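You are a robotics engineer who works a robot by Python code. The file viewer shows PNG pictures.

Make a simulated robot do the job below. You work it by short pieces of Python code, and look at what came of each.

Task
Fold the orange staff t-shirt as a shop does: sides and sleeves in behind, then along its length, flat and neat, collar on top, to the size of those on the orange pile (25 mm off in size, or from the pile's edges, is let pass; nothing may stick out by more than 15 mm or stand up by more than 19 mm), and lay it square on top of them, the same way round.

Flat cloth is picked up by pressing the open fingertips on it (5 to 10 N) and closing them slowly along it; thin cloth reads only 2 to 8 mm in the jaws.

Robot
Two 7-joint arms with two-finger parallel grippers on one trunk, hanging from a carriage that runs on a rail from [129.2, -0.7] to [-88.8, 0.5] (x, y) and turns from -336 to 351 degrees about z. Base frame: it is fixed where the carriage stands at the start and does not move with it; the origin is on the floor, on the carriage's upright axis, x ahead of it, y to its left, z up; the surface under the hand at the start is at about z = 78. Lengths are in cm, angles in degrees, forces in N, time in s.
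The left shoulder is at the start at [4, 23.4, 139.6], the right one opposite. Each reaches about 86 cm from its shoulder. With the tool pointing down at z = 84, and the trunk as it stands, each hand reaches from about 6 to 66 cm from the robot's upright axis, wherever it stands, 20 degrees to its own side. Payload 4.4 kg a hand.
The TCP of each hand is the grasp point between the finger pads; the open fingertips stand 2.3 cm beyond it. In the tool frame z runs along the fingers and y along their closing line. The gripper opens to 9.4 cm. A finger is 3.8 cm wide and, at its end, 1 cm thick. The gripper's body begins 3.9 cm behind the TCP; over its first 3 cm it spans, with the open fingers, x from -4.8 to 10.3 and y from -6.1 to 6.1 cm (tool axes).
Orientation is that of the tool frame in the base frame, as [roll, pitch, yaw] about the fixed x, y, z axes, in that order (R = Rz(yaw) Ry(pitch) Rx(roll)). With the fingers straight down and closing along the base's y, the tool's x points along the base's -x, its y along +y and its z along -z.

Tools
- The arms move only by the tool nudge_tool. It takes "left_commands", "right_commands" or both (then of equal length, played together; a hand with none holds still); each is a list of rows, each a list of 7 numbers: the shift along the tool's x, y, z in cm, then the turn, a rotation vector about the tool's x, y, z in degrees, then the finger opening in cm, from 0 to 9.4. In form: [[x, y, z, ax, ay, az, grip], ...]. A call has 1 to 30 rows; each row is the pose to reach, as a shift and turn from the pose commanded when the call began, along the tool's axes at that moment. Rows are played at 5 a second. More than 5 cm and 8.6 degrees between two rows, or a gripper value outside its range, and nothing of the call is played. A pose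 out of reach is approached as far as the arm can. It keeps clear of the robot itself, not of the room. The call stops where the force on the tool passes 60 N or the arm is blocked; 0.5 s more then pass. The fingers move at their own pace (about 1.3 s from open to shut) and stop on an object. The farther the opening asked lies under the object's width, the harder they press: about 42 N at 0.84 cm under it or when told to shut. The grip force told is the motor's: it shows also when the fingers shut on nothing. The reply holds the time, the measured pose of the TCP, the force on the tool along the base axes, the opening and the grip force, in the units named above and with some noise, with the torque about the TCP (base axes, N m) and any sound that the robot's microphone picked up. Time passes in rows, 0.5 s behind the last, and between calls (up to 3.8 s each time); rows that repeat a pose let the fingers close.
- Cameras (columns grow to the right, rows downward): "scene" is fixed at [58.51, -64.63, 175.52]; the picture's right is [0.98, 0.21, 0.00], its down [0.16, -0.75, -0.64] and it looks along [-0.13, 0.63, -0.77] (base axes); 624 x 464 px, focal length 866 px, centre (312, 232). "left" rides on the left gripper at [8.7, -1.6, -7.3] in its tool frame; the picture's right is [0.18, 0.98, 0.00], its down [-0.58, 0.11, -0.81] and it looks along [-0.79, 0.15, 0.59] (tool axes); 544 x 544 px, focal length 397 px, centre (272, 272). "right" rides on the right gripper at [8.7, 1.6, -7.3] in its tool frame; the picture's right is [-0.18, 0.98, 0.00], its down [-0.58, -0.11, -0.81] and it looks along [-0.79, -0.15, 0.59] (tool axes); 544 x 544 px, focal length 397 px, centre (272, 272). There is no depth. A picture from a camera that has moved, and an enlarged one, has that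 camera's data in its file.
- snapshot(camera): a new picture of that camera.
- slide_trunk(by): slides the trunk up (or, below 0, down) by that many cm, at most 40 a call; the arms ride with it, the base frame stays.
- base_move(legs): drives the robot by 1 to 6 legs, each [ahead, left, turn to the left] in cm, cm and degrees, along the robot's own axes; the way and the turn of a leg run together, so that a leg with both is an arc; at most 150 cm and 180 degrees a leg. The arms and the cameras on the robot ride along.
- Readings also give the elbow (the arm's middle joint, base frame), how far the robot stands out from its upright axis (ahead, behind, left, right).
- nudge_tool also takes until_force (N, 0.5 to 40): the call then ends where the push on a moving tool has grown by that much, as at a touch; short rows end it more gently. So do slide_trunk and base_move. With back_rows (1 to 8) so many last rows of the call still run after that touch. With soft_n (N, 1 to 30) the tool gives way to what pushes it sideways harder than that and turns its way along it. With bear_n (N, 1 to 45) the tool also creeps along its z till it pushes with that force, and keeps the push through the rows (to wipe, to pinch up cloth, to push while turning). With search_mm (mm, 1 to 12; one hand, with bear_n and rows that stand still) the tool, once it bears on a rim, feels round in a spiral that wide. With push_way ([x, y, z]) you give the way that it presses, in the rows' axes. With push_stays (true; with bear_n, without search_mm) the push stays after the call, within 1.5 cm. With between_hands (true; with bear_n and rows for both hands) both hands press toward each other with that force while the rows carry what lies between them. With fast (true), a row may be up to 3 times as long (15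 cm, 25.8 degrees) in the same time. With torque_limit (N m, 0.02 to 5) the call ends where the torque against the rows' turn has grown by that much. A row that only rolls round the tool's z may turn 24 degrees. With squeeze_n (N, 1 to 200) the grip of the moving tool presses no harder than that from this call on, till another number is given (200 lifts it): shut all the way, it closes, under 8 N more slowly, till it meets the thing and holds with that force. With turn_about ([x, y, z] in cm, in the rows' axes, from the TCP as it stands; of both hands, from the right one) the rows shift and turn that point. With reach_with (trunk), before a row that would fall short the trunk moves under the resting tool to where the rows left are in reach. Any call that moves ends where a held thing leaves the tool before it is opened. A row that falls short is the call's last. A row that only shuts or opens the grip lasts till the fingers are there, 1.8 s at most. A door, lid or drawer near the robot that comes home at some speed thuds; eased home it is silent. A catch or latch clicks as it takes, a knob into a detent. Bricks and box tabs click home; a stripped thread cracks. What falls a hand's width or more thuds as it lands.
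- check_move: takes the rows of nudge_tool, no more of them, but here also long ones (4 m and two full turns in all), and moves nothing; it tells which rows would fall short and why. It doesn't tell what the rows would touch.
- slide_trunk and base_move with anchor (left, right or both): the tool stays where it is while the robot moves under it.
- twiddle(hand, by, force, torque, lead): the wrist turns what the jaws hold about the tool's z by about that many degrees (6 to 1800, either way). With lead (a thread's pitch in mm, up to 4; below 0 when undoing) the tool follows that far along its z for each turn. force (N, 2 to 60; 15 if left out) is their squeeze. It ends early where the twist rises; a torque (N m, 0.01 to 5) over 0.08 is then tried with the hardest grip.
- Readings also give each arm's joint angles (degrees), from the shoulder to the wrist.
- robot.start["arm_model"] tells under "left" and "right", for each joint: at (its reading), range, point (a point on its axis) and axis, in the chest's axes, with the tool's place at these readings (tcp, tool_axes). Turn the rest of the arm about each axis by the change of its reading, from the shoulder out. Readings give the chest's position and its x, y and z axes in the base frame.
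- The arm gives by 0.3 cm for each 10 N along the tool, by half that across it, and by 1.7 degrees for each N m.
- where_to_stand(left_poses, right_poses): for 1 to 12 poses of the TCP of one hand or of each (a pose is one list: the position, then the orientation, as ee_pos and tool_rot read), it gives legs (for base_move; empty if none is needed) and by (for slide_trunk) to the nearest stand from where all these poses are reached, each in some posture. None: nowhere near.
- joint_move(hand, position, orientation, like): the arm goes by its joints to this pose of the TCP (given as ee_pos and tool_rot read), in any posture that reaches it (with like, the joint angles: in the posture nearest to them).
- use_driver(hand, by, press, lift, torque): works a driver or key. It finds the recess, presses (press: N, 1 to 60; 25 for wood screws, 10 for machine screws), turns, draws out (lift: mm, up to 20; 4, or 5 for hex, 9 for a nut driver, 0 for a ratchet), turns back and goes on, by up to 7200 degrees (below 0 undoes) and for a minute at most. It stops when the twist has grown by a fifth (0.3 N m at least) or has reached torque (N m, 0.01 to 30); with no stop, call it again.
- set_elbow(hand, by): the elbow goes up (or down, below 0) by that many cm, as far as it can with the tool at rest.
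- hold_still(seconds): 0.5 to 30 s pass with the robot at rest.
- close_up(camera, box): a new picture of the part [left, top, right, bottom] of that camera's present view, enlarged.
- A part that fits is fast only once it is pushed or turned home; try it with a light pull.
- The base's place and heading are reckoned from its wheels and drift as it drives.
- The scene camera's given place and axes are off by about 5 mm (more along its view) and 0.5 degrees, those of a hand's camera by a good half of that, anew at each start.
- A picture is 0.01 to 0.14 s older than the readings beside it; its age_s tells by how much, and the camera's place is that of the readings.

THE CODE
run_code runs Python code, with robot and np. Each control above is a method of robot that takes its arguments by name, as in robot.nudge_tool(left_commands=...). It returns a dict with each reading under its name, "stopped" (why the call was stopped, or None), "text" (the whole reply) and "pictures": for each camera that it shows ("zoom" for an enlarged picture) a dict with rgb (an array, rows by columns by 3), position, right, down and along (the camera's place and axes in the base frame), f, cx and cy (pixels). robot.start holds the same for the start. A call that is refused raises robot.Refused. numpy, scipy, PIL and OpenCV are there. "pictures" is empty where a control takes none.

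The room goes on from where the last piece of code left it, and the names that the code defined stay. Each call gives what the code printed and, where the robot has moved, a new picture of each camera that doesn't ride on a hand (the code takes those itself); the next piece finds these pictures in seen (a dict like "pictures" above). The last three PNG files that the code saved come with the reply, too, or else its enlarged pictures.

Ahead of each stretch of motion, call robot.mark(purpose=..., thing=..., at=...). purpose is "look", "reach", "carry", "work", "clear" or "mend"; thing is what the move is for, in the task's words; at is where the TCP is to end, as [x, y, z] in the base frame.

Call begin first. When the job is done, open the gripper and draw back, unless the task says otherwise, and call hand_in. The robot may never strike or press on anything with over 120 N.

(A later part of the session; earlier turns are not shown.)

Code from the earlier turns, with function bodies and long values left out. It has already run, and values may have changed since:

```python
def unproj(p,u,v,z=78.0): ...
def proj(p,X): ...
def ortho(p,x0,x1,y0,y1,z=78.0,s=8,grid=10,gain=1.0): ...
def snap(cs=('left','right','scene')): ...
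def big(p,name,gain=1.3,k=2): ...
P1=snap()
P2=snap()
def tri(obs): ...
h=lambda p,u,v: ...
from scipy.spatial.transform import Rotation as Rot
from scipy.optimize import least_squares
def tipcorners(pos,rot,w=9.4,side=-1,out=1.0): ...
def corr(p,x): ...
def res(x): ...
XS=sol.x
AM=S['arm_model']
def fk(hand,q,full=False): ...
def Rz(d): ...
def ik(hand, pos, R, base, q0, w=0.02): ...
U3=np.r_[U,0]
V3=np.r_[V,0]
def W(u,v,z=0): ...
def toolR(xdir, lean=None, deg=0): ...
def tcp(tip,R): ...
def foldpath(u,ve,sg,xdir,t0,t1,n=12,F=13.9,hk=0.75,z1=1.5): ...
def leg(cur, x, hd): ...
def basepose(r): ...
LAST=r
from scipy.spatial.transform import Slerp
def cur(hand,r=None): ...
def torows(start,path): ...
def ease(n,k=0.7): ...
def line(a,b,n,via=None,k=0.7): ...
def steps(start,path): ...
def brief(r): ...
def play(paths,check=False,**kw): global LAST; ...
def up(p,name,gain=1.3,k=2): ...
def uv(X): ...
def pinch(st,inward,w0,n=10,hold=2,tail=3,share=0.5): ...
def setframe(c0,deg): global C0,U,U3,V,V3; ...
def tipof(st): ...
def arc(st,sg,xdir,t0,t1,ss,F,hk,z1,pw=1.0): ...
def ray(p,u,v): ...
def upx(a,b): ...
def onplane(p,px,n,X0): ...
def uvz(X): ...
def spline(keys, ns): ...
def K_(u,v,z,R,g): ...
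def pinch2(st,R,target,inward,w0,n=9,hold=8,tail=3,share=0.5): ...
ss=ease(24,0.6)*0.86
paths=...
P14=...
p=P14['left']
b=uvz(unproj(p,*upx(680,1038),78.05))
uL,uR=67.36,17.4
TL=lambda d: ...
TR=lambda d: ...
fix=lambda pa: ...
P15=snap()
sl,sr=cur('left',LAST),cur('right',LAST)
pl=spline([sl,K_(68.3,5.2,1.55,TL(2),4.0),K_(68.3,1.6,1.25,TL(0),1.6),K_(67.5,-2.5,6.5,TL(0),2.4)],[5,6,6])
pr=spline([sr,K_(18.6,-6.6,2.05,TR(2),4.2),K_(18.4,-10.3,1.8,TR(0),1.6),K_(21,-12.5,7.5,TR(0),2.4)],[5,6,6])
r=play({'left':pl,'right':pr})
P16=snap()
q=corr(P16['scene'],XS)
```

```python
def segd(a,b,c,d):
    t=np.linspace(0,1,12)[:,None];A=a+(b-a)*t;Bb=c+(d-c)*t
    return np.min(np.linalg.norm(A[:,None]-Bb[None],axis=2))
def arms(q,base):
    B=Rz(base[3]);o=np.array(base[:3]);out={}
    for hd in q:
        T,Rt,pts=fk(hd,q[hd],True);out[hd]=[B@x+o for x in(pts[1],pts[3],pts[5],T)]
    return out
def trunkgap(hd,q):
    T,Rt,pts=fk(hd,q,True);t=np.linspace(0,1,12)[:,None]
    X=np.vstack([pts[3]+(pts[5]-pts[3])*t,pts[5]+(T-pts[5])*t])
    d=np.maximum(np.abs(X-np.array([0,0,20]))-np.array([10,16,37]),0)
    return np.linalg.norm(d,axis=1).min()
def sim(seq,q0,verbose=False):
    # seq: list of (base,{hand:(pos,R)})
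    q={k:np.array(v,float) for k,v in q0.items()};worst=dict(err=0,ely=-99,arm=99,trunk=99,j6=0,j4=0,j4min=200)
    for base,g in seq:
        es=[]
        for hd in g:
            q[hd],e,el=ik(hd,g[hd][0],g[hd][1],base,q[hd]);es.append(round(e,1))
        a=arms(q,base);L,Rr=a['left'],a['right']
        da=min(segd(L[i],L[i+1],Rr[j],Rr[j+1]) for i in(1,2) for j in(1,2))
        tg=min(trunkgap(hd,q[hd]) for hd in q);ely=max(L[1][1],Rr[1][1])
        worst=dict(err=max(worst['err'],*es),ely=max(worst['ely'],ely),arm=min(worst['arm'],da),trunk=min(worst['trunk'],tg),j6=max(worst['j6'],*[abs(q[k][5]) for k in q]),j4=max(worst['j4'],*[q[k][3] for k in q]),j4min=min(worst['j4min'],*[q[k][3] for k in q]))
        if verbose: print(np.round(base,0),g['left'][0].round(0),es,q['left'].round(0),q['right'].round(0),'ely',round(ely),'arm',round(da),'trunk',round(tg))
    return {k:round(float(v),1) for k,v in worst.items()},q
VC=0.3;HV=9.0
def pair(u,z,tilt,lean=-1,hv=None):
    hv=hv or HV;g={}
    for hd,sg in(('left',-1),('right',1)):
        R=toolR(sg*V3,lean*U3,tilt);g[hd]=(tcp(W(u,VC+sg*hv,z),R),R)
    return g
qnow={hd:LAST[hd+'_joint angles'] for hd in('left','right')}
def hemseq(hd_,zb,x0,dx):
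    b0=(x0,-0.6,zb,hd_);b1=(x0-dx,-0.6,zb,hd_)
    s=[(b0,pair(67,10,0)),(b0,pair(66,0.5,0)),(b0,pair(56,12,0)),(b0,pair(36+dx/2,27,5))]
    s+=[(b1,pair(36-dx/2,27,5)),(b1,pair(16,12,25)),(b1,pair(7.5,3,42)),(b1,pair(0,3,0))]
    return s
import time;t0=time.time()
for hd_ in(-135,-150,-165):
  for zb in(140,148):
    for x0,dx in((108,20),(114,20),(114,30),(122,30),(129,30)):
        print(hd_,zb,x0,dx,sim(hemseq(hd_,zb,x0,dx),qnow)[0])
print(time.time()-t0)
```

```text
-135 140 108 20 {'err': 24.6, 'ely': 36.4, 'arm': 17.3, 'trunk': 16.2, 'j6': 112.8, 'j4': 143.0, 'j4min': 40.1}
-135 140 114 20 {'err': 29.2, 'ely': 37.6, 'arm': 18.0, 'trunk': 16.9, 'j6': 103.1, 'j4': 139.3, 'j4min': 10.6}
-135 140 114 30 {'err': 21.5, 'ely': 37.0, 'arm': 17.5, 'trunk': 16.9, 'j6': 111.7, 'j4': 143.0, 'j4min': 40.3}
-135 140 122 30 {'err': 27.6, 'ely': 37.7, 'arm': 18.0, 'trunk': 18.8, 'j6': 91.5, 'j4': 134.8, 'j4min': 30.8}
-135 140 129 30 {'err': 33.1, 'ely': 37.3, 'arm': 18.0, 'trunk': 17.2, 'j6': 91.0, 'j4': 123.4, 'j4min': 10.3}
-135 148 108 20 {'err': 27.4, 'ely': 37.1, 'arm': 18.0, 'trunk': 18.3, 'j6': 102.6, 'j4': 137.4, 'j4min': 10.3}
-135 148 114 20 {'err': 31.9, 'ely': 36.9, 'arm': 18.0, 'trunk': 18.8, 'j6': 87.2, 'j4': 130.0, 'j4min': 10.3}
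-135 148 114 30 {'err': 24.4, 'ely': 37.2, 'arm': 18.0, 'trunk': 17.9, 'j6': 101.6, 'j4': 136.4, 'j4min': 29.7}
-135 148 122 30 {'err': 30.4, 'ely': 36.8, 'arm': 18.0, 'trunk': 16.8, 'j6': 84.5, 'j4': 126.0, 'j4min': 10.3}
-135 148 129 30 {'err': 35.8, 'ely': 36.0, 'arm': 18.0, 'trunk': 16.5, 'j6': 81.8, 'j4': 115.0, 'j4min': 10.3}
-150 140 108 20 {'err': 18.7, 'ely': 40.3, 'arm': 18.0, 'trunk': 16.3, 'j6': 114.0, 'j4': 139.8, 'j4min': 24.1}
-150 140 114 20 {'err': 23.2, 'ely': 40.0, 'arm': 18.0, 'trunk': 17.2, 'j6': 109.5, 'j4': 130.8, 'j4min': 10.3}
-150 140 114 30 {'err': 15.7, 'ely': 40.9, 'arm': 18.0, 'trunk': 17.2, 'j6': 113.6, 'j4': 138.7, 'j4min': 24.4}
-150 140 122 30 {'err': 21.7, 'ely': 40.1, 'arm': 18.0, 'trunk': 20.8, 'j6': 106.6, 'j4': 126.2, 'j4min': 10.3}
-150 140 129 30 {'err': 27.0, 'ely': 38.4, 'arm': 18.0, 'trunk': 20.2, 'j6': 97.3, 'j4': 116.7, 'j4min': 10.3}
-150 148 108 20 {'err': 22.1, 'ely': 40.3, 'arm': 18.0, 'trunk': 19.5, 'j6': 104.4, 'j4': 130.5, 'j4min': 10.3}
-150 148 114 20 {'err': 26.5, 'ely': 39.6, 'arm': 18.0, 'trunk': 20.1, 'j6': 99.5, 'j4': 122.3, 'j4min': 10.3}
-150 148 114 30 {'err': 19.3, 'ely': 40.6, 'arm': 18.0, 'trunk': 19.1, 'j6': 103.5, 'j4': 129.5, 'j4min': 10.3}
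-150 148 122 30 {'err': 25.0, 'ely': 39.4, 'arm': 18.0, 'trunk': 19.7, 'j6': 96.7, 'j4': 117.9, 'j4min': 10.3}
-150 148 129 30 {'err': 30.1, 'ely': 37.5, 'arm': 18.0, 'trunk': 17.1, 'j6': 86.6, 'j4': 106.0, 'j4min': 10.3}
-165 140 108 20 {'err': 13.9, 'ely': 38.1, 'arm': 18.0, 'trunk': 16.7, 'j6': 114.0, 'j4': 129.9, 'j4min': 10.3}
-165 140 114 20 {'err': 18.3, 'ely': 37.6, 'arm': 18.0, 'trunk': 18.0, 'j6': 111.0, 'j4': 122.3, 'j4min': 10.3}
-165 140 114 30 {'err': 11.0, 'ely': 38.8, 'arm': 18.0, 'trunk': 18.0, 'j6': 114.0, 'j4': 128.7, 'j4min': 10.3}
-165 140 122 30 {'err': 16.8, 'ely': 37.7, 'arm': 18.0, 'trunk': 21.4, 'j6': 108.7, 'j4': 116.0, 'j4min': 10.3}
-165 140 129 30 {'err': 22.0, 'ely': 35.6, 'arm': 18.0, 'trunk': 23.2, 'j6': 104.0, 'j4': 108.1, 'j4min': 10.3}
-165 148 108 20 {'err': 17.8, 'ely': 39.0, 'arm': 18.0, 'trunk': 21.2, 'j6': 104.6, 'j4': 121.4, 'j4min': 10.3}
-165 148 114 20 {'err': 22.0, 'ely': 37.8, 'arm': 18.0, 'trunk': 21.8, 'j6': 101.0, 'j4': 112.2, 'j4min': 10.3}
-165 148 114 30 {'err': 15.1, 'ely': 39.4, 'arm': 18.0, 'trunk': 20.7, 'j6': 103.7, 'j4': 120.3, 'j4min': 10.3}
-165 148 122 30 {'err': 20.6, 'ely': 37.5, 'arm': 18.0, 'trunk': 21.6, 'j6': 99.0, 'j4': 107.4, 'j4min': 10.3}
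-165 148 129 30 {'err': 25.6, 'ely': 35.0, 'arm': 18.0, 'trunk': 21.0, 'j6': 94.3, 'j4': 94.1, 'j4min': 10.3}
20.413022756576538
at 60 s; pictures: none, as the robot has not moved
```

```python
def lowelbow(hand,q0,dz):
    q0=np.array(q0,float);T0,R0,p0=fk(hand,q0,True);rg=np.array(AM[hand]['range'])
    def f(q):
        T,Rt,p=fk(hand,q,True)
        return np.r_[T-T0,np.degrees(Rot.from_matrix(Rt@R0.T).as_rotvec())*0.5,0.3*(p[3][2]-p0[3][2]-dz),0.002*(q-q0)]
    s=least_squares(f,q0,bounds=(rg[:,0]+1,rg[:,1]-1));return s.x,fk(hand,s.x,True)[2][3]
for dz in(0,-3,-6,-9): 
    q,e=lowelbow('right',qnow['right'],dz);print(dz,q.round(0),e.round(1))
def interp(a,b,n):
    out=[]
    for s in np.linspace(0,1,n+1)[1:]:
        out.append({hd:((1-s)*a[hd][0]+s*b[hd][0],Slerp([0,1],Rot.from_matrix([a[hd][1],b[hd][1]]))(s).as_matrix()) for hd in a})
    return out
def atbase(q,base):
    B=Rz(base[3]);return {hd:(B@fk(hd,q[hd])[0]+np.array(base[:3]),B@fk(hd,q[hd])[1]) for hd in q}
def hemseq(hd_,zb,x0,dx,q0):
    b0=(x0,-0.6,zb,hd_);b1=(x0-dx,-0.6,zb,hd_)
    s=[(b0,g) for g in interp(atbase(q0,b0),pair(67,6,0),4)]
    s+=[(b0,pair(66,0.5,0)),(b0,pair(59,10,0)),(b0,pair(52,19,0))]
    s+=[(b1,pair(52-dx,19,0)),(b1,pair(12,11,20)),(b1,pair(7.5,3,40)),(b1,pair(0,3,0))]
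    return s
for dz in(0,-5):
  q0=dict(qnow);q0['right']=lowelbow('right',qnow['right'],dz)[0]
  for hd_ in(-140,-155,-170):
    for zb in(134,140):
      for x0,dx in((104,34),(110,34),(110,38)):
        print(dz,hd_,zb,x0,dx,sim(hemseq(hd_,zb,x0,dx,q0),q0)[0])
```

```text
0 [  6.  53. -76. 126.  17. -76. -14.] [  7.2 -51.4 -24.9]
-3 [-18.  44. -46. 126.  14. -82. -33.] [ -2.8 -47.7 -27.9]
-6 [-35.  20. -18. 126.   5. -87. -64.] [-13.9 -35.4 -30.8]
-9 [-38.   6.  -8. 126.  -0. -88. -80.] [-16.4 -27.2 -31.3]
0 -140 134 104 34 {'err': 6.8, 'ely': 35.3, 'arm': 14.9, 'trunk': 10.7, 'j6': 114.0, 'j4': 143.0, 'j4min': 41.0}
0 -140 134 110 34 {'err': 11.0, 'ely': 37.0, 'arm': 16.7, 'trunk': 13.2, 'j6': 112.1, 'j4': 143.0, 'j4min': 40.1}
0 -140 134 110 38 {'err': 8.0, 'ely': 36.9, 'arm': 16.7, 'trunk': 13.2, 'j6': 112.1, 'j4': 143.0, 'j4min': 40.7}
0 -140 140 104 34 {'err': 8.7, 'ely': 37.5, 'arm': 17.4, 'trunk': 12.4, 'j6': 107.9, 'j4': 143.0, 'j4min': 36.0}
0 -140 140 110 34 {'err': 13.1, 'ely': 39.3, 'arm': 18.0, 'trunk': 16.8, 'j6': 103.8, 'j4': 141.6, 'j4min': 35.9}
0 -140 140 110 38 {'err': 10.2, 'ely': 39.5, 'arm': 18.0, 'trunk': 16.8, 'j6': 103.8, 'j4': 141.7, 'j4min': 36.0}
0 -155 134 104 34 {'err': 3.2, 'ely': 41.6, 'arm': 16.3, 'trunk': 11.9, 'j6': 114.0, 'j4': 143.0, 'j4min': 23.4}
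0 -155 134 110 34 {'err': 5.1, 'ely': 41.6, 'arm': 18.0, 'trunk': 14.9, 'j6': 113.3, 'j4': 142.6, 'j4min': 22.4}
0 -155 134 110 38 {'err': 2.3, 'ely': 41.6, 'arm': 18.0, 'trunk': 14.9, 'j6': 113.4, 'j4': 142.8, 'j4min': 23.1}
0 -155 140 104 34 {'err': 3.7, 'ely': 41.4, 'arm': 18.0, 'trunk': 13.4, 'j6': 108.4, 'j4': 140.6, 'j4min': 19.4}
0 -155 140 110 34 {'err': 7.8, 'ely': 41.4, 'arm': 18.0, 'trunk': 18.6, 'j6': 104.8, 'j4': 134.9, 'j4min': 19.0}
0 -155 140 110 38 {'err': 5.0, 'ely': 41.4, 'arm': 18.0, 'trunk': 18.6, 'j6': 104.9, 'j4': 135.1, 'j4min': 19.3}
0 -170 134 104 34 {'err': 0.0, 'ely': 46.4, 'arm': 18.0, 'trunk': 13.6, 'j6': 114.0, 'j4': 141.0, 'j4min': 49.7}
0 -170 134 110 34 {'err': 0.5, 'ely': 46.3, 'arm': 18.0, 'trunk': 15.8, 'j6': 114.0, 'j4': 133.4, 'j4min': 10.4}
0 -170 134 110 38 {'err': 0.0, 'ely': 46.3, 'arm': 18.0, 'trunk': 15.8, 'j6': 114.0, 'j4': 133.6, 'j4min': 41.3}
0 -170 140 104 34 {'err': 0.0, 'ely': 46.1, 'arm': 18.0, 'trunk': 15.7, 'j6': 107.5, 'j4': 133.5, 'j4min': 22.8}
0 -170 140 110 34 {'err': 3.5, 'ely': 46.0, 'arm': 18.0, 'trunk': 19.5, 'j6': 104.4, 'j4': 126.4, 'j4min': 10.3}
0 -170 140 110 38 {'err': 0.9, 'ely': 46.0, 'arm': 18.0, 'trunk': 19.5, 'j6': 104.5, 'j4': 126.7, 'j4min': 10.4}
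-5 -140 134 104 34 {'err': 6.8, 'ely': 38.9, 'arm': 14.9, 'trunk': 10.7, 'j6': 114.0, 'j4': 143.0, 'j4min': 41.0}
-5 -140 134 110 34 {'err': 11.0, 'ely': 40.2, 'arm': 16.6, 'trunk': 12.9, 'j6': 114.0, 'j4': 143.0, 'j4min': 40.1}
-5 -140 134 110 38 {'err': 8.0, 'ely': 40.7, 'arm': 16.6, 'trunk': 12.9, 'j6': 114.0, 'j4': 143.0, 'j4min': 40.7}
-5 -140 140 104 34 {'err': 8.7, 'ely': 36.8, 'arm': 17.4, 'trunk': 12.0, 'j6': 109.9, 'j4': 143.0, 'j4min': 36.0}
-5 -140 140 110 34 {'err': 13.1, 'ely': 36.7, 'arm': 18.0, 'trunk': 15.8, 'j6': 111.0, 'j4': 141.6, 'j4min': 35.9}
-5 -140 140 110 38 {'err': 10.2, 'ely': 36.7, 'arm': 18.0, 'trunk': 15.8, 'j6': 111.0, 'j4': 141.8, 'j4min': 36.0}
-5 -155 134 104 34 {'err': 5.7, 'ely': 39.2, 'arm': 16.4, 'trunk': 8.0, 'j6': 114.0, 'j4': 143.0, 'j4min': 23.4}
-5 -155 134 110 34 {'err': 5.1, 'ely': 39.5, 'arm': 18.0, 'trunk': 13.6, 'j6': 114.0, 'j4': 142.6, 'j4min': 22.4}
-5 -155 134 110 38 {'err': 2.3, 'ely': 39.9, 'arm': 18.0, 'trunk': 13.6, 'j6': 114.0, 'j4': 142.8, 'j4min': 23.1}
-5 -155 140 104 34 {'err': 3.7, 'ely': 38.9, 'arm': 18.0, 'trunk': 11.0, 'j6': 114.0, 'j4': 140.6, 'j4min': 19.4}
-5 -155 140 110 34 {'err': 7.8, 'ely': 38.7, 'arm': 18.0, 'trunk': 16.8, 'j6': 114.0, 'j4': 134.9, 'j4min': 19.0}
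-5 -155 140 110 38 {'err': 5.0, 'ely': 38.7, 'arm': 18.0, 'trunk': 16.8, 'j6': 114.0, 'j4': 135.1, 'j4min': 19.3}
-5 -170 134 104 34 {'err': 5.7, 'ely': 39.0, 'arm': 17.9, 'trunk': 8.2, 'j6': 114.0, 'j4': 140.8, 'j4min': 49.7}
-5 -170 134 110 34 {'err': 0.5, 'ely': 38.7, 'arm': 18.0, 'trunk': 14.9, 'j6': 114.0, 'j4': 133.4, 'j4min': 10.4}
-5 -170 134 110 38 {'err': 0.0, 'ely': 39.0, 'arm': 18.0, 'trunk': 14.9, 'j6': 114.0, 'j4': 133.6, 'j4min': 41.3}
-5 -170 140 104 34 {'err': 1.5, 'ely': 38.8, 'arm': 18.0, 'trunk': 11.9, 'j6': 114.0, 'j4': 133.5, 'j4min': 22.8}
-5 -170 140 110 34 {'err': 3.5, 'ely': 38.5, 'arm': 18.0, 'trunk': 18.2, 'j6': 114.0, 'j4': 126.4, 'j4min': 10.3}
-5 -170 140 110 38 {'err': 0.9, 'ely': 38.5, 'arm': 18.0, 'trunk': 18.2, 'j6': 114.0, 'j4': 126.7, 'j4min': 10.4}
at 60 s; pictures: none, as the robot has not moved
```

```python
def plane(p,a,b):
    o,d1=ray(p,a[0]/2,a[1]/2);_,d2=ray(p,b[0]/2,b[1]/2);n=np.cross(d1,d2);return o,n/np.linalg.norm(n)
o1,n1=plane(P1['right'],(490,585),(552,662))
for a in[(260,338),(350,430),(460,550)]: print('bottom edge',onplane(P2['left'],(a[0]/2,a[1]/2),n1,o1).round(2))
o1,n1=plane(P1['right'],(500,578),(845,484))
for a in[(300,291),(450,212),(600,125)]: print('left top edge',onplane(P2['left'],(a[0]/2,a[1]/2),n1,o1).round(2))
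o1,n1=plane(P1['left'],(278,500),(240,506))
print('logo',tri([h(P1['right'],735,610),h(P2['left'],545,352)]),tri([h(P1['right'],803,598),h(P2['left'],612,332),h(P1['left'],30,400)]))
for z in(81,81.5,82):
    BL=unproj(P2['left'],260/2,338/2,z);BR=unproj(P2['left'],460/2,550/2,z)
    d=(BR-BL)[:2];d/=np.linalg.norm(d);n=np.array([-d[1],d[0]])
    tips=[np.array([105.17,10.1]),np.array([119.58,13.74])]
    Ls=[(t-BL[:2])@n for t in tips]
    le=[unproj(P2['left'],a/2,b/2,z-0.5)[:2]@d for a,b in[(255,305),(450,203),(720,50)]]
    re=[unproj(P2['left'],a/2,b/2,z)[:2]@d for a,b in[(500,557),(650,512),(790,472)]]
    print(z,'ang',np.degrees(np.arctan2(d[1],d[0])).round(1),'L',np.round(Ls,1),'left',np.round(le,1),'right',np.round(re,1),'tips',[round(t@d,1) for t in tips],'bottom',(BL[:2]@n).round(1),'shoulderL',round(np.array([99.83,4.82])@n-BL[:2]@n,1))
q0=dict(qnow);q0['right']=lowelbow('right',qnow['right'],-7.5)[0];print(q0,fk('right',q0['right'],True)[2][3])
def hemseq(hd_,zb,x0,dx,q0):
    b0=(x0,-0.6,zb,hd_);b1=(x0-dx,-0.6,zb,hd_)
    s=[(b0,g) for g in interp(atbase(q0,b0),pair(67,6,0),4)]
    s+=[(b0,pair(66,0.5,0)),(b0,pair(61,10,-10)),(b0,pair(55,17,-15))]
    s+=[(b1,pair(55-dx,17,-15)),(b1,pair(11,10,10)),(b1,pair(7.5,3,35)),(b1,pair(0,3,0))]
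    return s
for a in[(-175,143,112,38),(-185,143,112,38)]:
    print(a);print(sim(hemseq(*a,q0),q0,True)[0])
```

```text
bottom edge [118.68 -32.49  66.37]
bottom edge [133.21 -31.99  62.95]
bottom edge [150.66 -26.48  66.09]
left top edge [105.65 -18.88  82.11]
left top edge [103.43  -9.76  81.91]
left top edge [101.01  -1.92  82.12]
logo (array([112.57,  -7.52,  82.6 ]), [0.31, 0.31]) (array([116.18,  -2.68,  80.45]), [0.31, 2.23, 2.37])
81 ang 11.0 L [33.4 34.2] left [100.6  99.9  98.8] right [127.4 127.  126.9] tips [np.float64(105.2), np.float64(120.0)] bottom -43.6 shoulderL 29.2
81.5 ang 11.0 L [33.  33.8] left [100.3  99.7  98.6] right [126.8 126.4 126.3] tips [np.float64(105.2), np.float64(120.0)] bottom -43.2 shoulderL 28.9
82 ang 11.0 L [32.7 33.5] left [100.1  99.5  98.3] right [126.2 125.8 125.7] tips [np.float64(105.2), np.float64(120.0)] bottom -42.8 shoulderL 28.5
{'left': [-10.0, 58.5, -75.7, 127.6, 2.3, -68.3, -7.9], 'right': array([-37.90081838,   7.36200932,  -8.35949616, 126.1381067 ,
         0.34393601, -87.76487411, -79.0215739 ])} [-16.41072385 -27.79030477 -31.25374868]
(-175, 143, 112, 38)
[ 112.   -1.  143. -175.] [104. -23.  89.] [np.float64(0.0), np.float64(0.0)] [ -4.  52. -75. 125.   8. -73. -14.] [-35.   3. -12. 123.  -5. -87. -76.] ely 25 arm 40 trunk 18
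[ 112.   -1.  143. -175.] [100. -20.  88.] [np.float64(0.0), np.float64(0.0)] [  2.  46. -75. 121.  13. -77. -19.] [-33.  -2. -15. 118. -10. -86. -72.] ely 22 arm 32 trunk 17
[ 112.   -1.  143. -175.] [ 95. -17.  87.] [np.float64(0.0), np.float64(0.0)] [  7.  39. -74. 115.  17. -79. -23.] [-31.  -6. -18. 113. -14. -85. -69.] ely 19 arm 25 trunk 17
[ 112.   -1.  143. -175.] [ 90. -14.  86.] [np.float64(0.0), np.float64(0.0)] [ 12.  33. -74. 108.  21. -80. -28.] [-29. -10. -20. 107. -18. -83. -65.] ely 16 arm 18 trunk 17
[ 112.   -1.  143. -175.] [ 89. -14.  81.] [np.float64(0.0), np.float64(0.0)] [ 12.  29. -75.  96.  20. -72. -31.] [-25. -10. -18.  96. -16. -75. -63.] ely 16 arm 18 trunk 18
[ 112.   -1.  143. -175.] [ 85. -13.  90.] [np.float64(0.0), np.float64(0.0)] [ 16.  33. -72. 112.  16. -81. -28.] [-25. -10. -20. 112. -21. -82. -65.] ely 16 arm 18 trunk 17
[ 112.   -1.  143. -175.] [ 79. -13.  97.] [np.float64(0.0), np.float64(0.0)] [ 23.  32. -69. 118.  19. -88. -29.] [-18. -11. -20. 119. -23. -91. -69.] ely 15 arm 18 trunk 16
[  74.   -1.  143. -175.] [ 41. -10.  97.] [np.float64(0.0), np.float64(0.0)] [ 23.  27. -70. 116.  17. -90. -28.] [-19.  -8. -17. 122. -19. -91. -71.] ely 17 arm 18 trunk 16
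[  74.   -1.  143. -175.] [34. -9. 90.] [np.float64(0.0), np.float64(0.0)] [ 30.  14. -63.  82.  40. -92. -45.] [   1.  -10.   -5.   94.   -7. -105.  -75.] ely 15 arm 18 trunk 20
[  74.   -1.  143. -175.] [30. -9. 83.] [np.float64(1.2), np.float64(0.0)] [ 44. -13. -56.  10.  47. -86. -76.] [  23.   -8.    2.   47.   -0. -104.  -76.] ely 16 arm 18 trunk 20
[  74.   -1.  143. -175.] [24. -8. 83.] [np.float64(0.0), np.float64(0.0)] [ 36.  -0. -58.  45.  32. -69. -60.] [ 14.  -7.  -3.  66.  -6. -81. -74.] ely 16 arm 18 trunk 19
{'err': 1.2, 'ely': 25.2, 'arm': 18.0, 'trunk': 15.8, 'j6': 105.1, 'j4': 125.0, 'j4min': 10.4}
(-185, 143, 112, 38)
[ 112.   -1.  143. -185.] [101. -22.  89.] [np.float64(0.0), np.float64(0.0)] [ -5.  54. -75. 125.   8. -72. -11.] [-35.   3. -14. 122.  -6. -88. -77.] ely 23 arm 40 trunk 18
[ 112.   -1.  143. -185.] [ 97. -19.  88.] [np.float64(0.0), np.float64(0.0)] [ -1.  49. -73. 122.  12. -75. -14.] [-32.  -2. -18. 117. -11. -87. -75.] ely 20 arm 33 trunk 17
[ 112.   -1.  143. -185.] [ 94. -17.  87.] [np.float64(0.0), np.float64(0.0)] [  4.  43. -73. 117.  16. -77. -17.] [-29.  -6. -22. 111. -15. -86. -72.] ely 17 arm 25 trunk 17
[ 112.   -1.  143. -185.] [ 90. -14.  86.] [np.float64(0.0), np.float64(0.0)] [  8.  38. -72. 112.  19. -78. -19.] [-25. -10. -25. 104. -19. -84. -69.] ely 14 arm 18 trunk 17
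[ 112.   -1.  143. -185.] [ 89. -14.  81.] [np.float64(0.0), np.float64(0.0)] [  8.  35. -72. 100.  19. -70. -22.] [-21. -10. -23.  92. -18. -76. -67.] ely 14 arm 18 trunk 18
[ 112.   -1.  143. -185.] [ 85. -13.  90.] [np.float64(0.0), np.float64(0.0)] [ 11.  39. -69. 117.  14. -80. -19.] [-22. -11. -26. 108. -22. -83. -69.] ely 14 arm 18 trunk 18
[ 112.   -1.  143. -185.] [ 79. -13.  97.] [np.float64(0.0), np.float64(0.0)] [ 18.  40. -66. 123.  18. -87. -21.] [-15. -13. -26. 114. -23. -91. -73.] ely 13 arm 18 trunk 16
[  74.   -1.  143. -185.] [ 41. -10.  97.] [np.float64(0.0), np.float64(0.0)] [ 19.  34. -67. 121.  16. -90. -20.] [-16. -10. -23. 117. -20. -91. -75.] ely 15 arm 18 trunk 16
[  74.   -1.  143. -185.] [34. -9. 90.] [np.float64(0.0), np.float64(0.0)] [ 26.  24. -60.  90.  42. -91. -38.] [   5.  -14.  -12.   86.  -11. -103.  -77.] ely 14 arm 18 trunk 19
[  74.   -1.  143. -185.] [30. -9. 83.] [np.float64(0.0), np.float64(0.0)] [ 37.   4. -56.  36.  53. -93. -65.] [ 34. -14.  -3.  26.  -2. -95. -76.] ely 16 arm 18 trunk 20
[  74.   -1.  143. -185.] [24. -8. 83.] [np.float64(0.0), np.float64(0.0)] [ 31.  12. -57.  59.  34. -72. -52.] [ 21. -13.  -9.  54.  -9. -77. -75.] ely 16 arm 18 trunk 19
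{'err': 0.0, 'ely': 22.6, 'arm': 18.0, 'trunk': 16.1, 'j6': 103.5, 'j4': 125.2, 'j4min': 25.6}
at 60 s; pictures: none, as the robot has not moved
```

```python
robot.mark(purpose="reach",thing="hem of the orange t-shirt",at=[96,21,91])
r=robot.set_elbow(hand='right',by=-6.3);LAST=r;brief(r)
print([l for l in r['text'].split('\n') if l.startswith(('stands','trunk','chest p'))])
B=basepose(r);e=Rz(B[2]).T@(np.array(r['right_elbow'])-np.array([B[0],B[1],0]));print(e,np.hypot(e[0],e[1]))
```

```text
t 62.3 stopped None
left [91.43, -7.85, 86.72] [179.9, 0.4, -4.8] F [0.5, -1.5, -0.3] w 2.46 gf 0.0 q [-10.0, 58.5, -75.7, 127.6, 2.3, -68.3, -7.9] el [120.7, -6.1, 117.7]
right [44.19, -13.62, 87.72] [179.9, -0.3, 174.9] F [1.2, 1.4, -0.8] w 2.35 gf 0.0 q [-35.0, 20.1, -17.8, 126.2, 5.1, -87.0, -64.3] el [33.2, 16.7, 108.9]
['trunk travel left (down, up): [-53.3, 23.7]', 'stands out: [27.0, 22.0, 61.0, 43.0]', 'chest position: [67.2, -0.35, 139.65]']
[-13.91362302 -35.39934455 108.9       ] 38.035542588479004
at 62 s; pictures: scene
```

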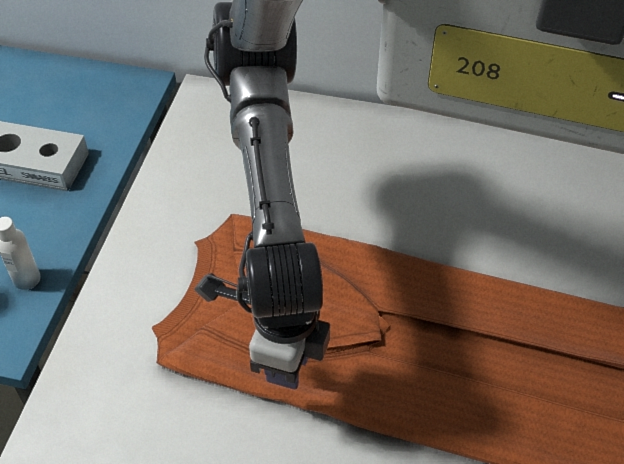

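```python
qnow={hd:LAST[hd+'_joint angles'] for hd in('left','right')}
b0=(112,-0.6,143,-183)
A=atbase(qnow,b0);G=pair(67,9,0)
q=np.array(qnow['right'])
for g in interp(A,G,8):
    q,e,el=ik('right',*g['right'],b0,q);l=fk('right',q,True)[2][3]
    print(g['right'][0].round(1),q.round(0),l.round(1),np.hypot(l[0],l[1]).round(1))
print(sim(hemseq(-183,143,112,38,qnow),qnow,True)[0])
```

```text
[97.1 19.6 90.9] [-33.  17. -20. 125.   2. -88. -63.] [-13.2 -33.6 -31.8] 36.1
[96.4 17.4 90.6] [-31.  15. -23. 124.  -0. -90. -63.] [-12.5 -31.8 -32.7] 34.2
[95.7 15.2 90.4] [-29.  12. -25. 122.  -3. -91. -62.] [-11.7 -30.  -33.5] 32.2
[94.9 12.9 90.2] [-28.   9. -27. 120.  -5. -91. -61.] [-10.8 -28.2 -34.2] 30.2
[94.2 10.7 90. ] [-26.   7. -29. 118.  -7. -92. -60.] [-10.  -26.4 -34.8] 28.2
[93.4  8.5 89.7] [-25.   4. -31. 116.  -9. -92. -59.] [ -9.1 -24.6 -35.2] 26.2
[92.7  6.2 89.5] [-23.   2. -32. 113. -11. -92. -58.] [ -8.2 -22.8 -35.5] 24.3
[92.   4.  89.3] [-21.  -1. -34. 110. -13. -92. -57.] [ -7.3 -21.1 -35.8] 22.3
[ 112.   -1.  143. -183.] [102. -22.  89.] [np.float64(0.0), np.float64(0.0)] [ -5.  53. -75. 125.   8. -72. -12.] [-31.  15. -23. 122.  -0. -88. -63.] ely 30 arm 40 trunk 19
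[ 112.   -1.  143. -183.] [ 98. -20.  88.] [np.float64(0.0), np.float64(0.0)] [ -0.  48. -74. 122.  12. -75. -15.] [-28.   9. -27. 117.  -5. -89. -61.] ely 27 arm 33 trunk 20
[ 112.   -1.  143. -183.] [ 94. -17.  87.] [np.float64(0.0), np.float64(0.0)] [  4.  43. -73. 117.  16. -77. -18.] [-24.   4. -30. 111.  -9. -88. -59.] ely 23 arm 25 trunk 20
[ 112.   -1.  143. -183.] [ 90. -14.  86.] [np.float64(0.0), np.float64(0.0)] [  9.  37. -72. 111.  19. -79. -21.] [-21.  -1. -33. 104. -12. -87. -56.] ely 20 arm 18 trunk 20
[ 112.   -1.  143. -183.] [ 89. -14.  81.] [np.float64(0.0), np.float64(0.0)] [  9.  34. -73.  99.  19. -70. -24.] [-18.  -2. -32.  93. -11. -78. -56.] ely 20 arm 18 trunk 20
[ 112.   -1.  143. -183.] [ 85. -13.  90.] [np.float64(0.0), np.float64(0.0)] [ 12.  38. -70. 116.  14. -80. -21.] [-17.  -1. -33. 109. -16. -86. -57.] ely 20 arm 18 trunk 20
[ 112.   -1.  143. -183.] [ 79. -13.  97.] [np.float64(0.0), np.float64(0.0)] [ 19.  38. -66. 122.  18. -87. -22.] [-10.  -3. -33. 115. -16. -95. -60.] ely 19 arm 18 trunk 17
[  74.   -1.  143. -183.] [ 41. -10.  97.] [np.float64(0.0), np.float64(0.0)] [ 20.  33. -68. 120.  17. -90. -21.] [-11.   0. -29. 118. -13. -95. -62.] ely 21 arm 18 trunk 17
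[  74.   -1.  143. -183.] [34. -9. 90.] [np.float64(0.0), np.float64(0.0)] [ 27.  22. -60.  89.  42. -91. -39.] [   6.   -6.  -19.   88.    0. -105.  -68.] ely 19 arm 18 trunk 20
[  74.   -1.  143. -183.] [30. -9. 83.] [np.float64(0.0), np.float64(0.0)] [ 38.   1. -56.  31.  52. -92. -67.] [ 31. -10. -12.  32.   8. -98. -73.] ely 17 arm 18 trunk 20
[  74.   -1.  143. -183.] [24. -8. 83.] [np.float64(0.0), np.float64(0.0)] [ 32.  10. -57.  56.  34. -71. -53.] [ 20.  -7. -17.  57.  -0. -78. -69.] ely 18 arm 18 trunk 19
{'err': 0.0, 'ely': 30.4, 'arm': 18.0, 'trunk': 17.0, 'j6': 104.6, 'j4': 125.2, 'j4min': 30.8}
at 62 s; pictures: none, as the robot has not moved
```

```python
b0=(112,-0.6,139.65,-183);bn=(67.2,-0.35,139.65,-95.2)
A=atbase(qnow,b0);G=pair(67,9,0);Mid=interp(A,G,8)[2]
def tonow(g,bfrom,bto):
    M=Rz(bto[3]-bfrom[3]);return (M@(g[0]-np.array(bfrom[:3]))+np.array(bto[:3]),M@g[1])
paths={}
for hd in('left','right'):
    p,R=tonow(Mid[hd],b0,bn);p[2]=94
    paths[hd]=line(cur(hd,LAST),(p,R,3.6),6)
r=play(paths,check=True)
if 'every row' in r['text']:
    robot.mark(purpose="reach",thing="hem of the orange t-shirt",at=[float(a) for a in np.r_[Mid['right'][0][:2],94].round(1)])
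    r=play(paths)
    B=basepose(r);e=Rz(B[2]).T@(np.array(r['right_elbow'])-np.array([B[0],B[1],0]));rad=np.hypot(e[0],e[1]);print(e,rad)
    P17=snap(('scene',))
    ortho(corr(P17['scene'],XS),15,90,-30,50,z=78.8,s=12,gain=1.2).save('o_scene.png')
    if rad<34.5:
        L=leg(B,111.3,-183);print(L)
        r=robot.base_move(legs=[L]);LAST=r;brief(r);print(basepose(r))
        P18=snap()
        up(P18['left'],'left.png');up(P18['right'],'right.png')
        ortho(corr(P18['scene'],XS),15,90,-30,50,z=78.8,s=12,gain=1.2).save('o_scene.png')
```

```text
left steps (np.float64(2.28), np.float64(0.22))
right steps (np.float64(2.13), np.float64(0.19))
every row is in reach
left steps (np.float64(2.28), np.float64(0.22))
right steps (np.float64(2.13), np.float64(0.19))
t 64.0 stopped None
left [87.08, -13.34, 94.1] [-180.0, 0.0, -5.6] F [0.8, -0.4, -0.5] w 3.61 gf 0.1 q [-2.1, 55.0, -71.9, 139.8, 12.8, -85.8, -11.9] el [119.1, -9.2, 115.7]
right [50.86, -16.01, 94.08] [-180.0, -0.1, 174.1] F [2.4, 0.0, 1.1] w 3.55 gf 0.1 q [-29.2, 12.3, -25.8, 134.3, -2.8, -103.0, -61.6] el [38.3, 13.9, 105.99]
["left joints allow a turn about the tool's z of: [210.0, -260.0]", "right joints allow a turn about the tool's z of: [50.0, -220.0]"]
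[-11.5715008  -30.10650377 105.99      ] 32.25370056288115
[-36.61910445239635, 32.088668151299835, -87.82476461484703]
t 68.3 stopped None
left [99.38, -20.96, 94.08] [-180.0, 0.0, -93.6] F [-1.2, 0.5, -0.3] w 3.61 gf 0.2 q [-2.1, 55.0, -72.0, 139.8, 12.7, -85.8, -11.9] el [104.7, -52.8, 115.7]
right [95.43, 15.18, 94.06] [-180.0, -0.1, 86.1] F [1.1, -0.5, 0.8] w 3.55 gf 0.0 q [-29.2, 12.3, -25.8, 134.3, -2.8, -103.0, -61.6] el [124.9, 28.7, 106.0]
['cut short: leg 1']
(111.69, -0.65, np.float64(176.82430139004447))
at 68 s; pictures: scene, left.png, right.png, o_scene.png
```

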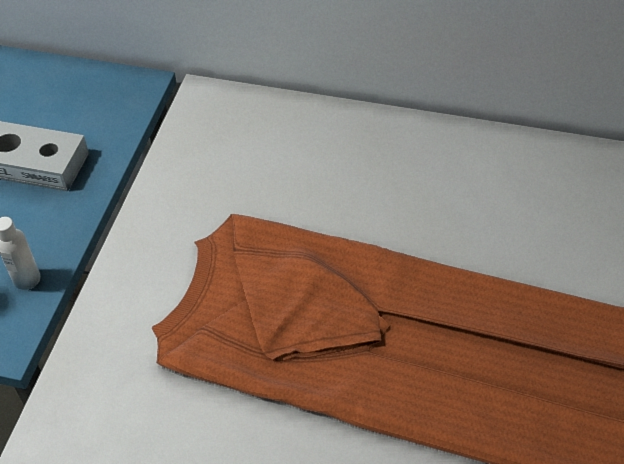

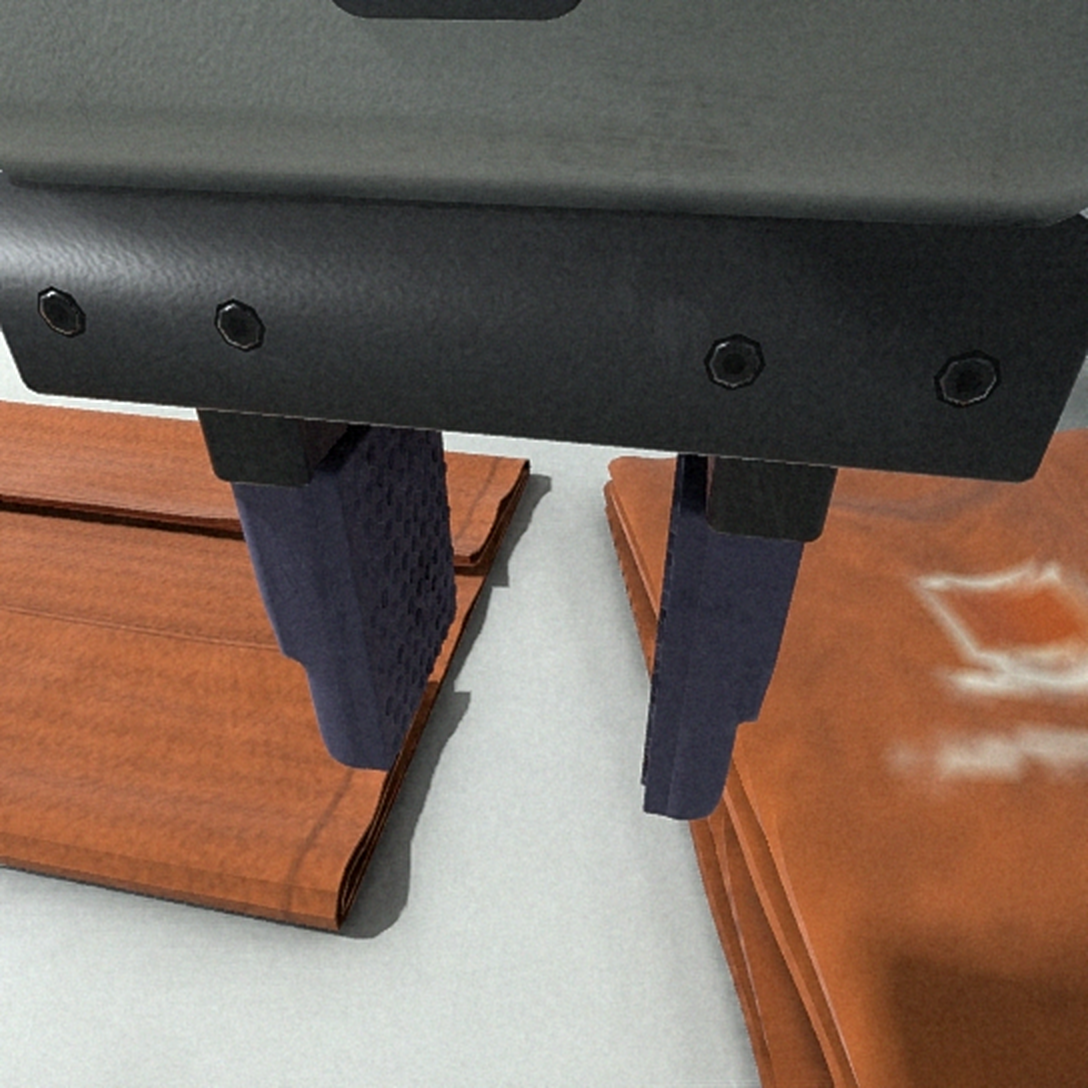

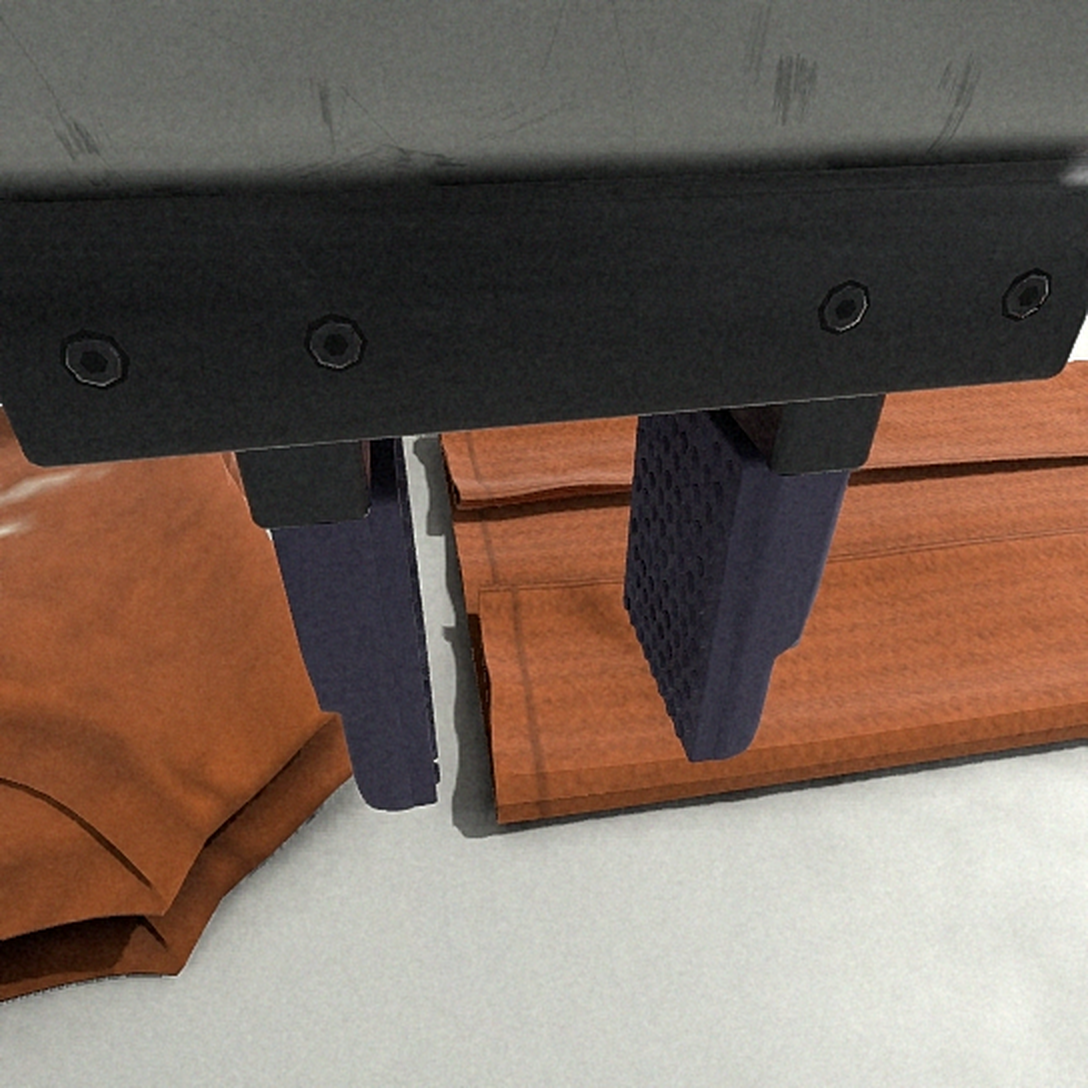

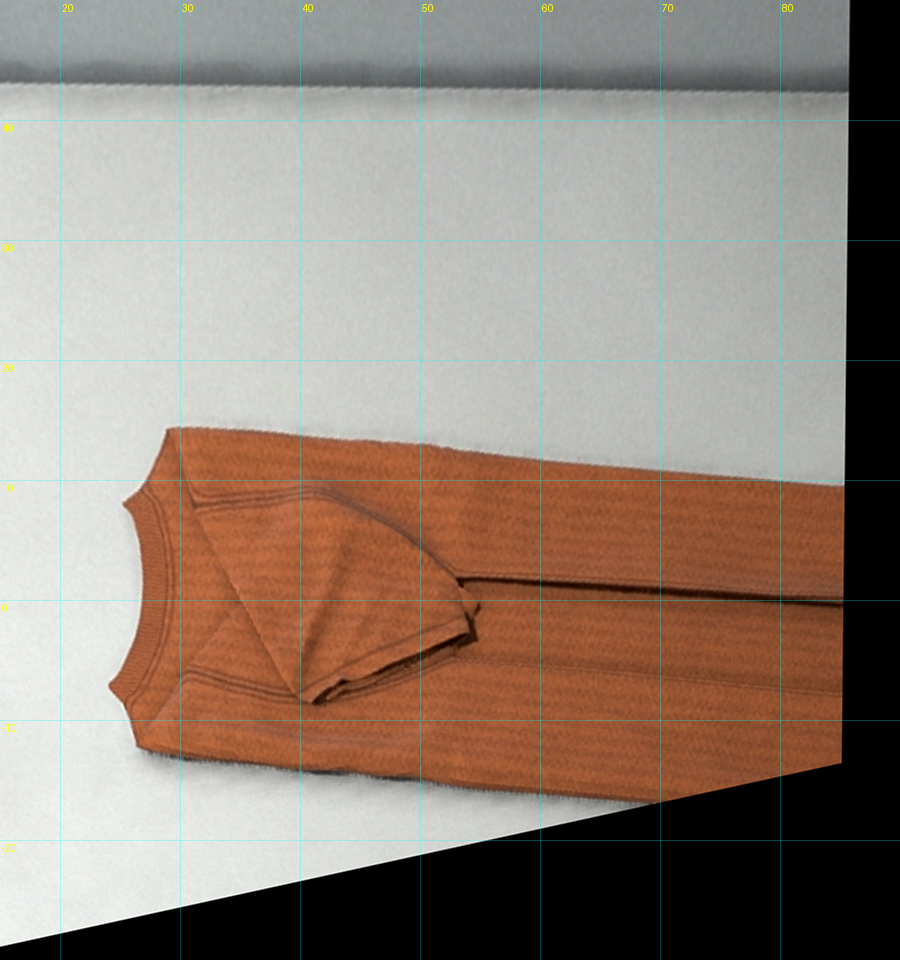

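```python
hu=lambda p,a,b:(p,)+upx(a,b)
pl_,pr_=P18['left'],P18['right']
for nm,p,a,z in[('hem - bottom',pl_,(338,930),78.2),('hem + bottom',pr_,(497,823),78.2),('hem + top',pl_,(529,461),79.2),('side-',pl_,(0,862),78.4),('side+',pr_,(1085,740),78.4),('flap+ edge',pr_,(480,592),79.3),('flap- edge',pr_,(457,503),79.3)]:
    X=unproj(p,*upx(*a),z);print(nm,X.round(2),uv(X))
print('low tip L',tri([hu(pr_,179,975),h(P2['left'],873,100),h(P1['left'],240,212)]))
print('top tip L',tri([hu(pr_,163,915),h(P2['left'],866,122)]))
print('top shoulder L',tri([hu(pr_,325,717),h(P2['left'],752,45),h(P1['left'],68,118)]))
print('logo TL',tri([hu(pl_,925,582),h(P2['left'],612,332),h(P1['right'],803,598)]))
print('logo BL',tri([hu(pl_,975,660),h(P2['left'],545,352),h(P1['right'],735,610)]))
print('logo TR',tri([hu(pl_,1050,570),h(P2['left'],655,398)]))
o1,n1=plane(P1['right'],(500,578),(845,484))
for a in[(855,1080),(790,900),(740,770)]: print('left top edge',onplane(pl_,upx(*a),n1,o1).round(2))
for a in[(757,1085),(695,830),(630,600)]: print('left bottom edge',unproj(pl_,*upx(*a),78.4).round(2))
r=robot.close_up(camera='right',box=[340,20,544,224]); up(r['pictures']['zoom'],'z1.png',1.6)
r=robot.close_up(camera='left',box=[0,0,330,330]); up(r['pictures']['zoom'],'z2.png',1.3)
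ortho(P2['left'],95,140,-30,18,z=81.7,s=22,gain=1.4,grid=5).save('o_left.png')
```

```text
hem - bottom [ 92.96 -18.38  78.2 ] [ 69.98 -12.91]
hem + bottom [95.1   8.09 78.2 ] [69.77 13.64]
hem + top [95.11  7.81 79.2 ] [69.79 13.37]
side- [ 81.68 -17.64  78.4 ] [ 58.69 -13.17]
side+ [73.55 10.21 78.4 ] [48.11 13.84]
flap+ edge [93.58 -2.55 79.3 ] [69.2   2.91]
flap- edge [93.38 -9.71 79.3 ] [69.64 -4.24]
low tip L (array([104.91,  10.83,  78.27]), [0.17, 0.13, 0.27])
top tip L (array([104.82,   9.94,  80.15]), [0.0, 0.0])
top shoulder L (array([99.95,  4.78, 81.06]), [0.19, 0.13, 0.07])
logo TL (array([112.68,  -3.36,  81.78]), [0.4, 0.12, 0.51])
logo BL (array([113.33,  -7.67,  81.72]), [0.39, 0.31, 0.54])
logo TR (array([118.2 ,  -1.78,  81.34]), [0.23, 0.23])
left top edge [106.15 -22.27  82.43]
left top edge [105.36 -18.24  82.19]
left top edge [104.45 -14.2   82.06]
left bottom edge [104.87 -21.07  78.4 ]
left bottom edge [103.54 -13.85  78.4 ]
left bottom edge [101.04  -2.43  78.4 ]
at 68 s; pictures: z1.png, z2.png, o_left.png
```

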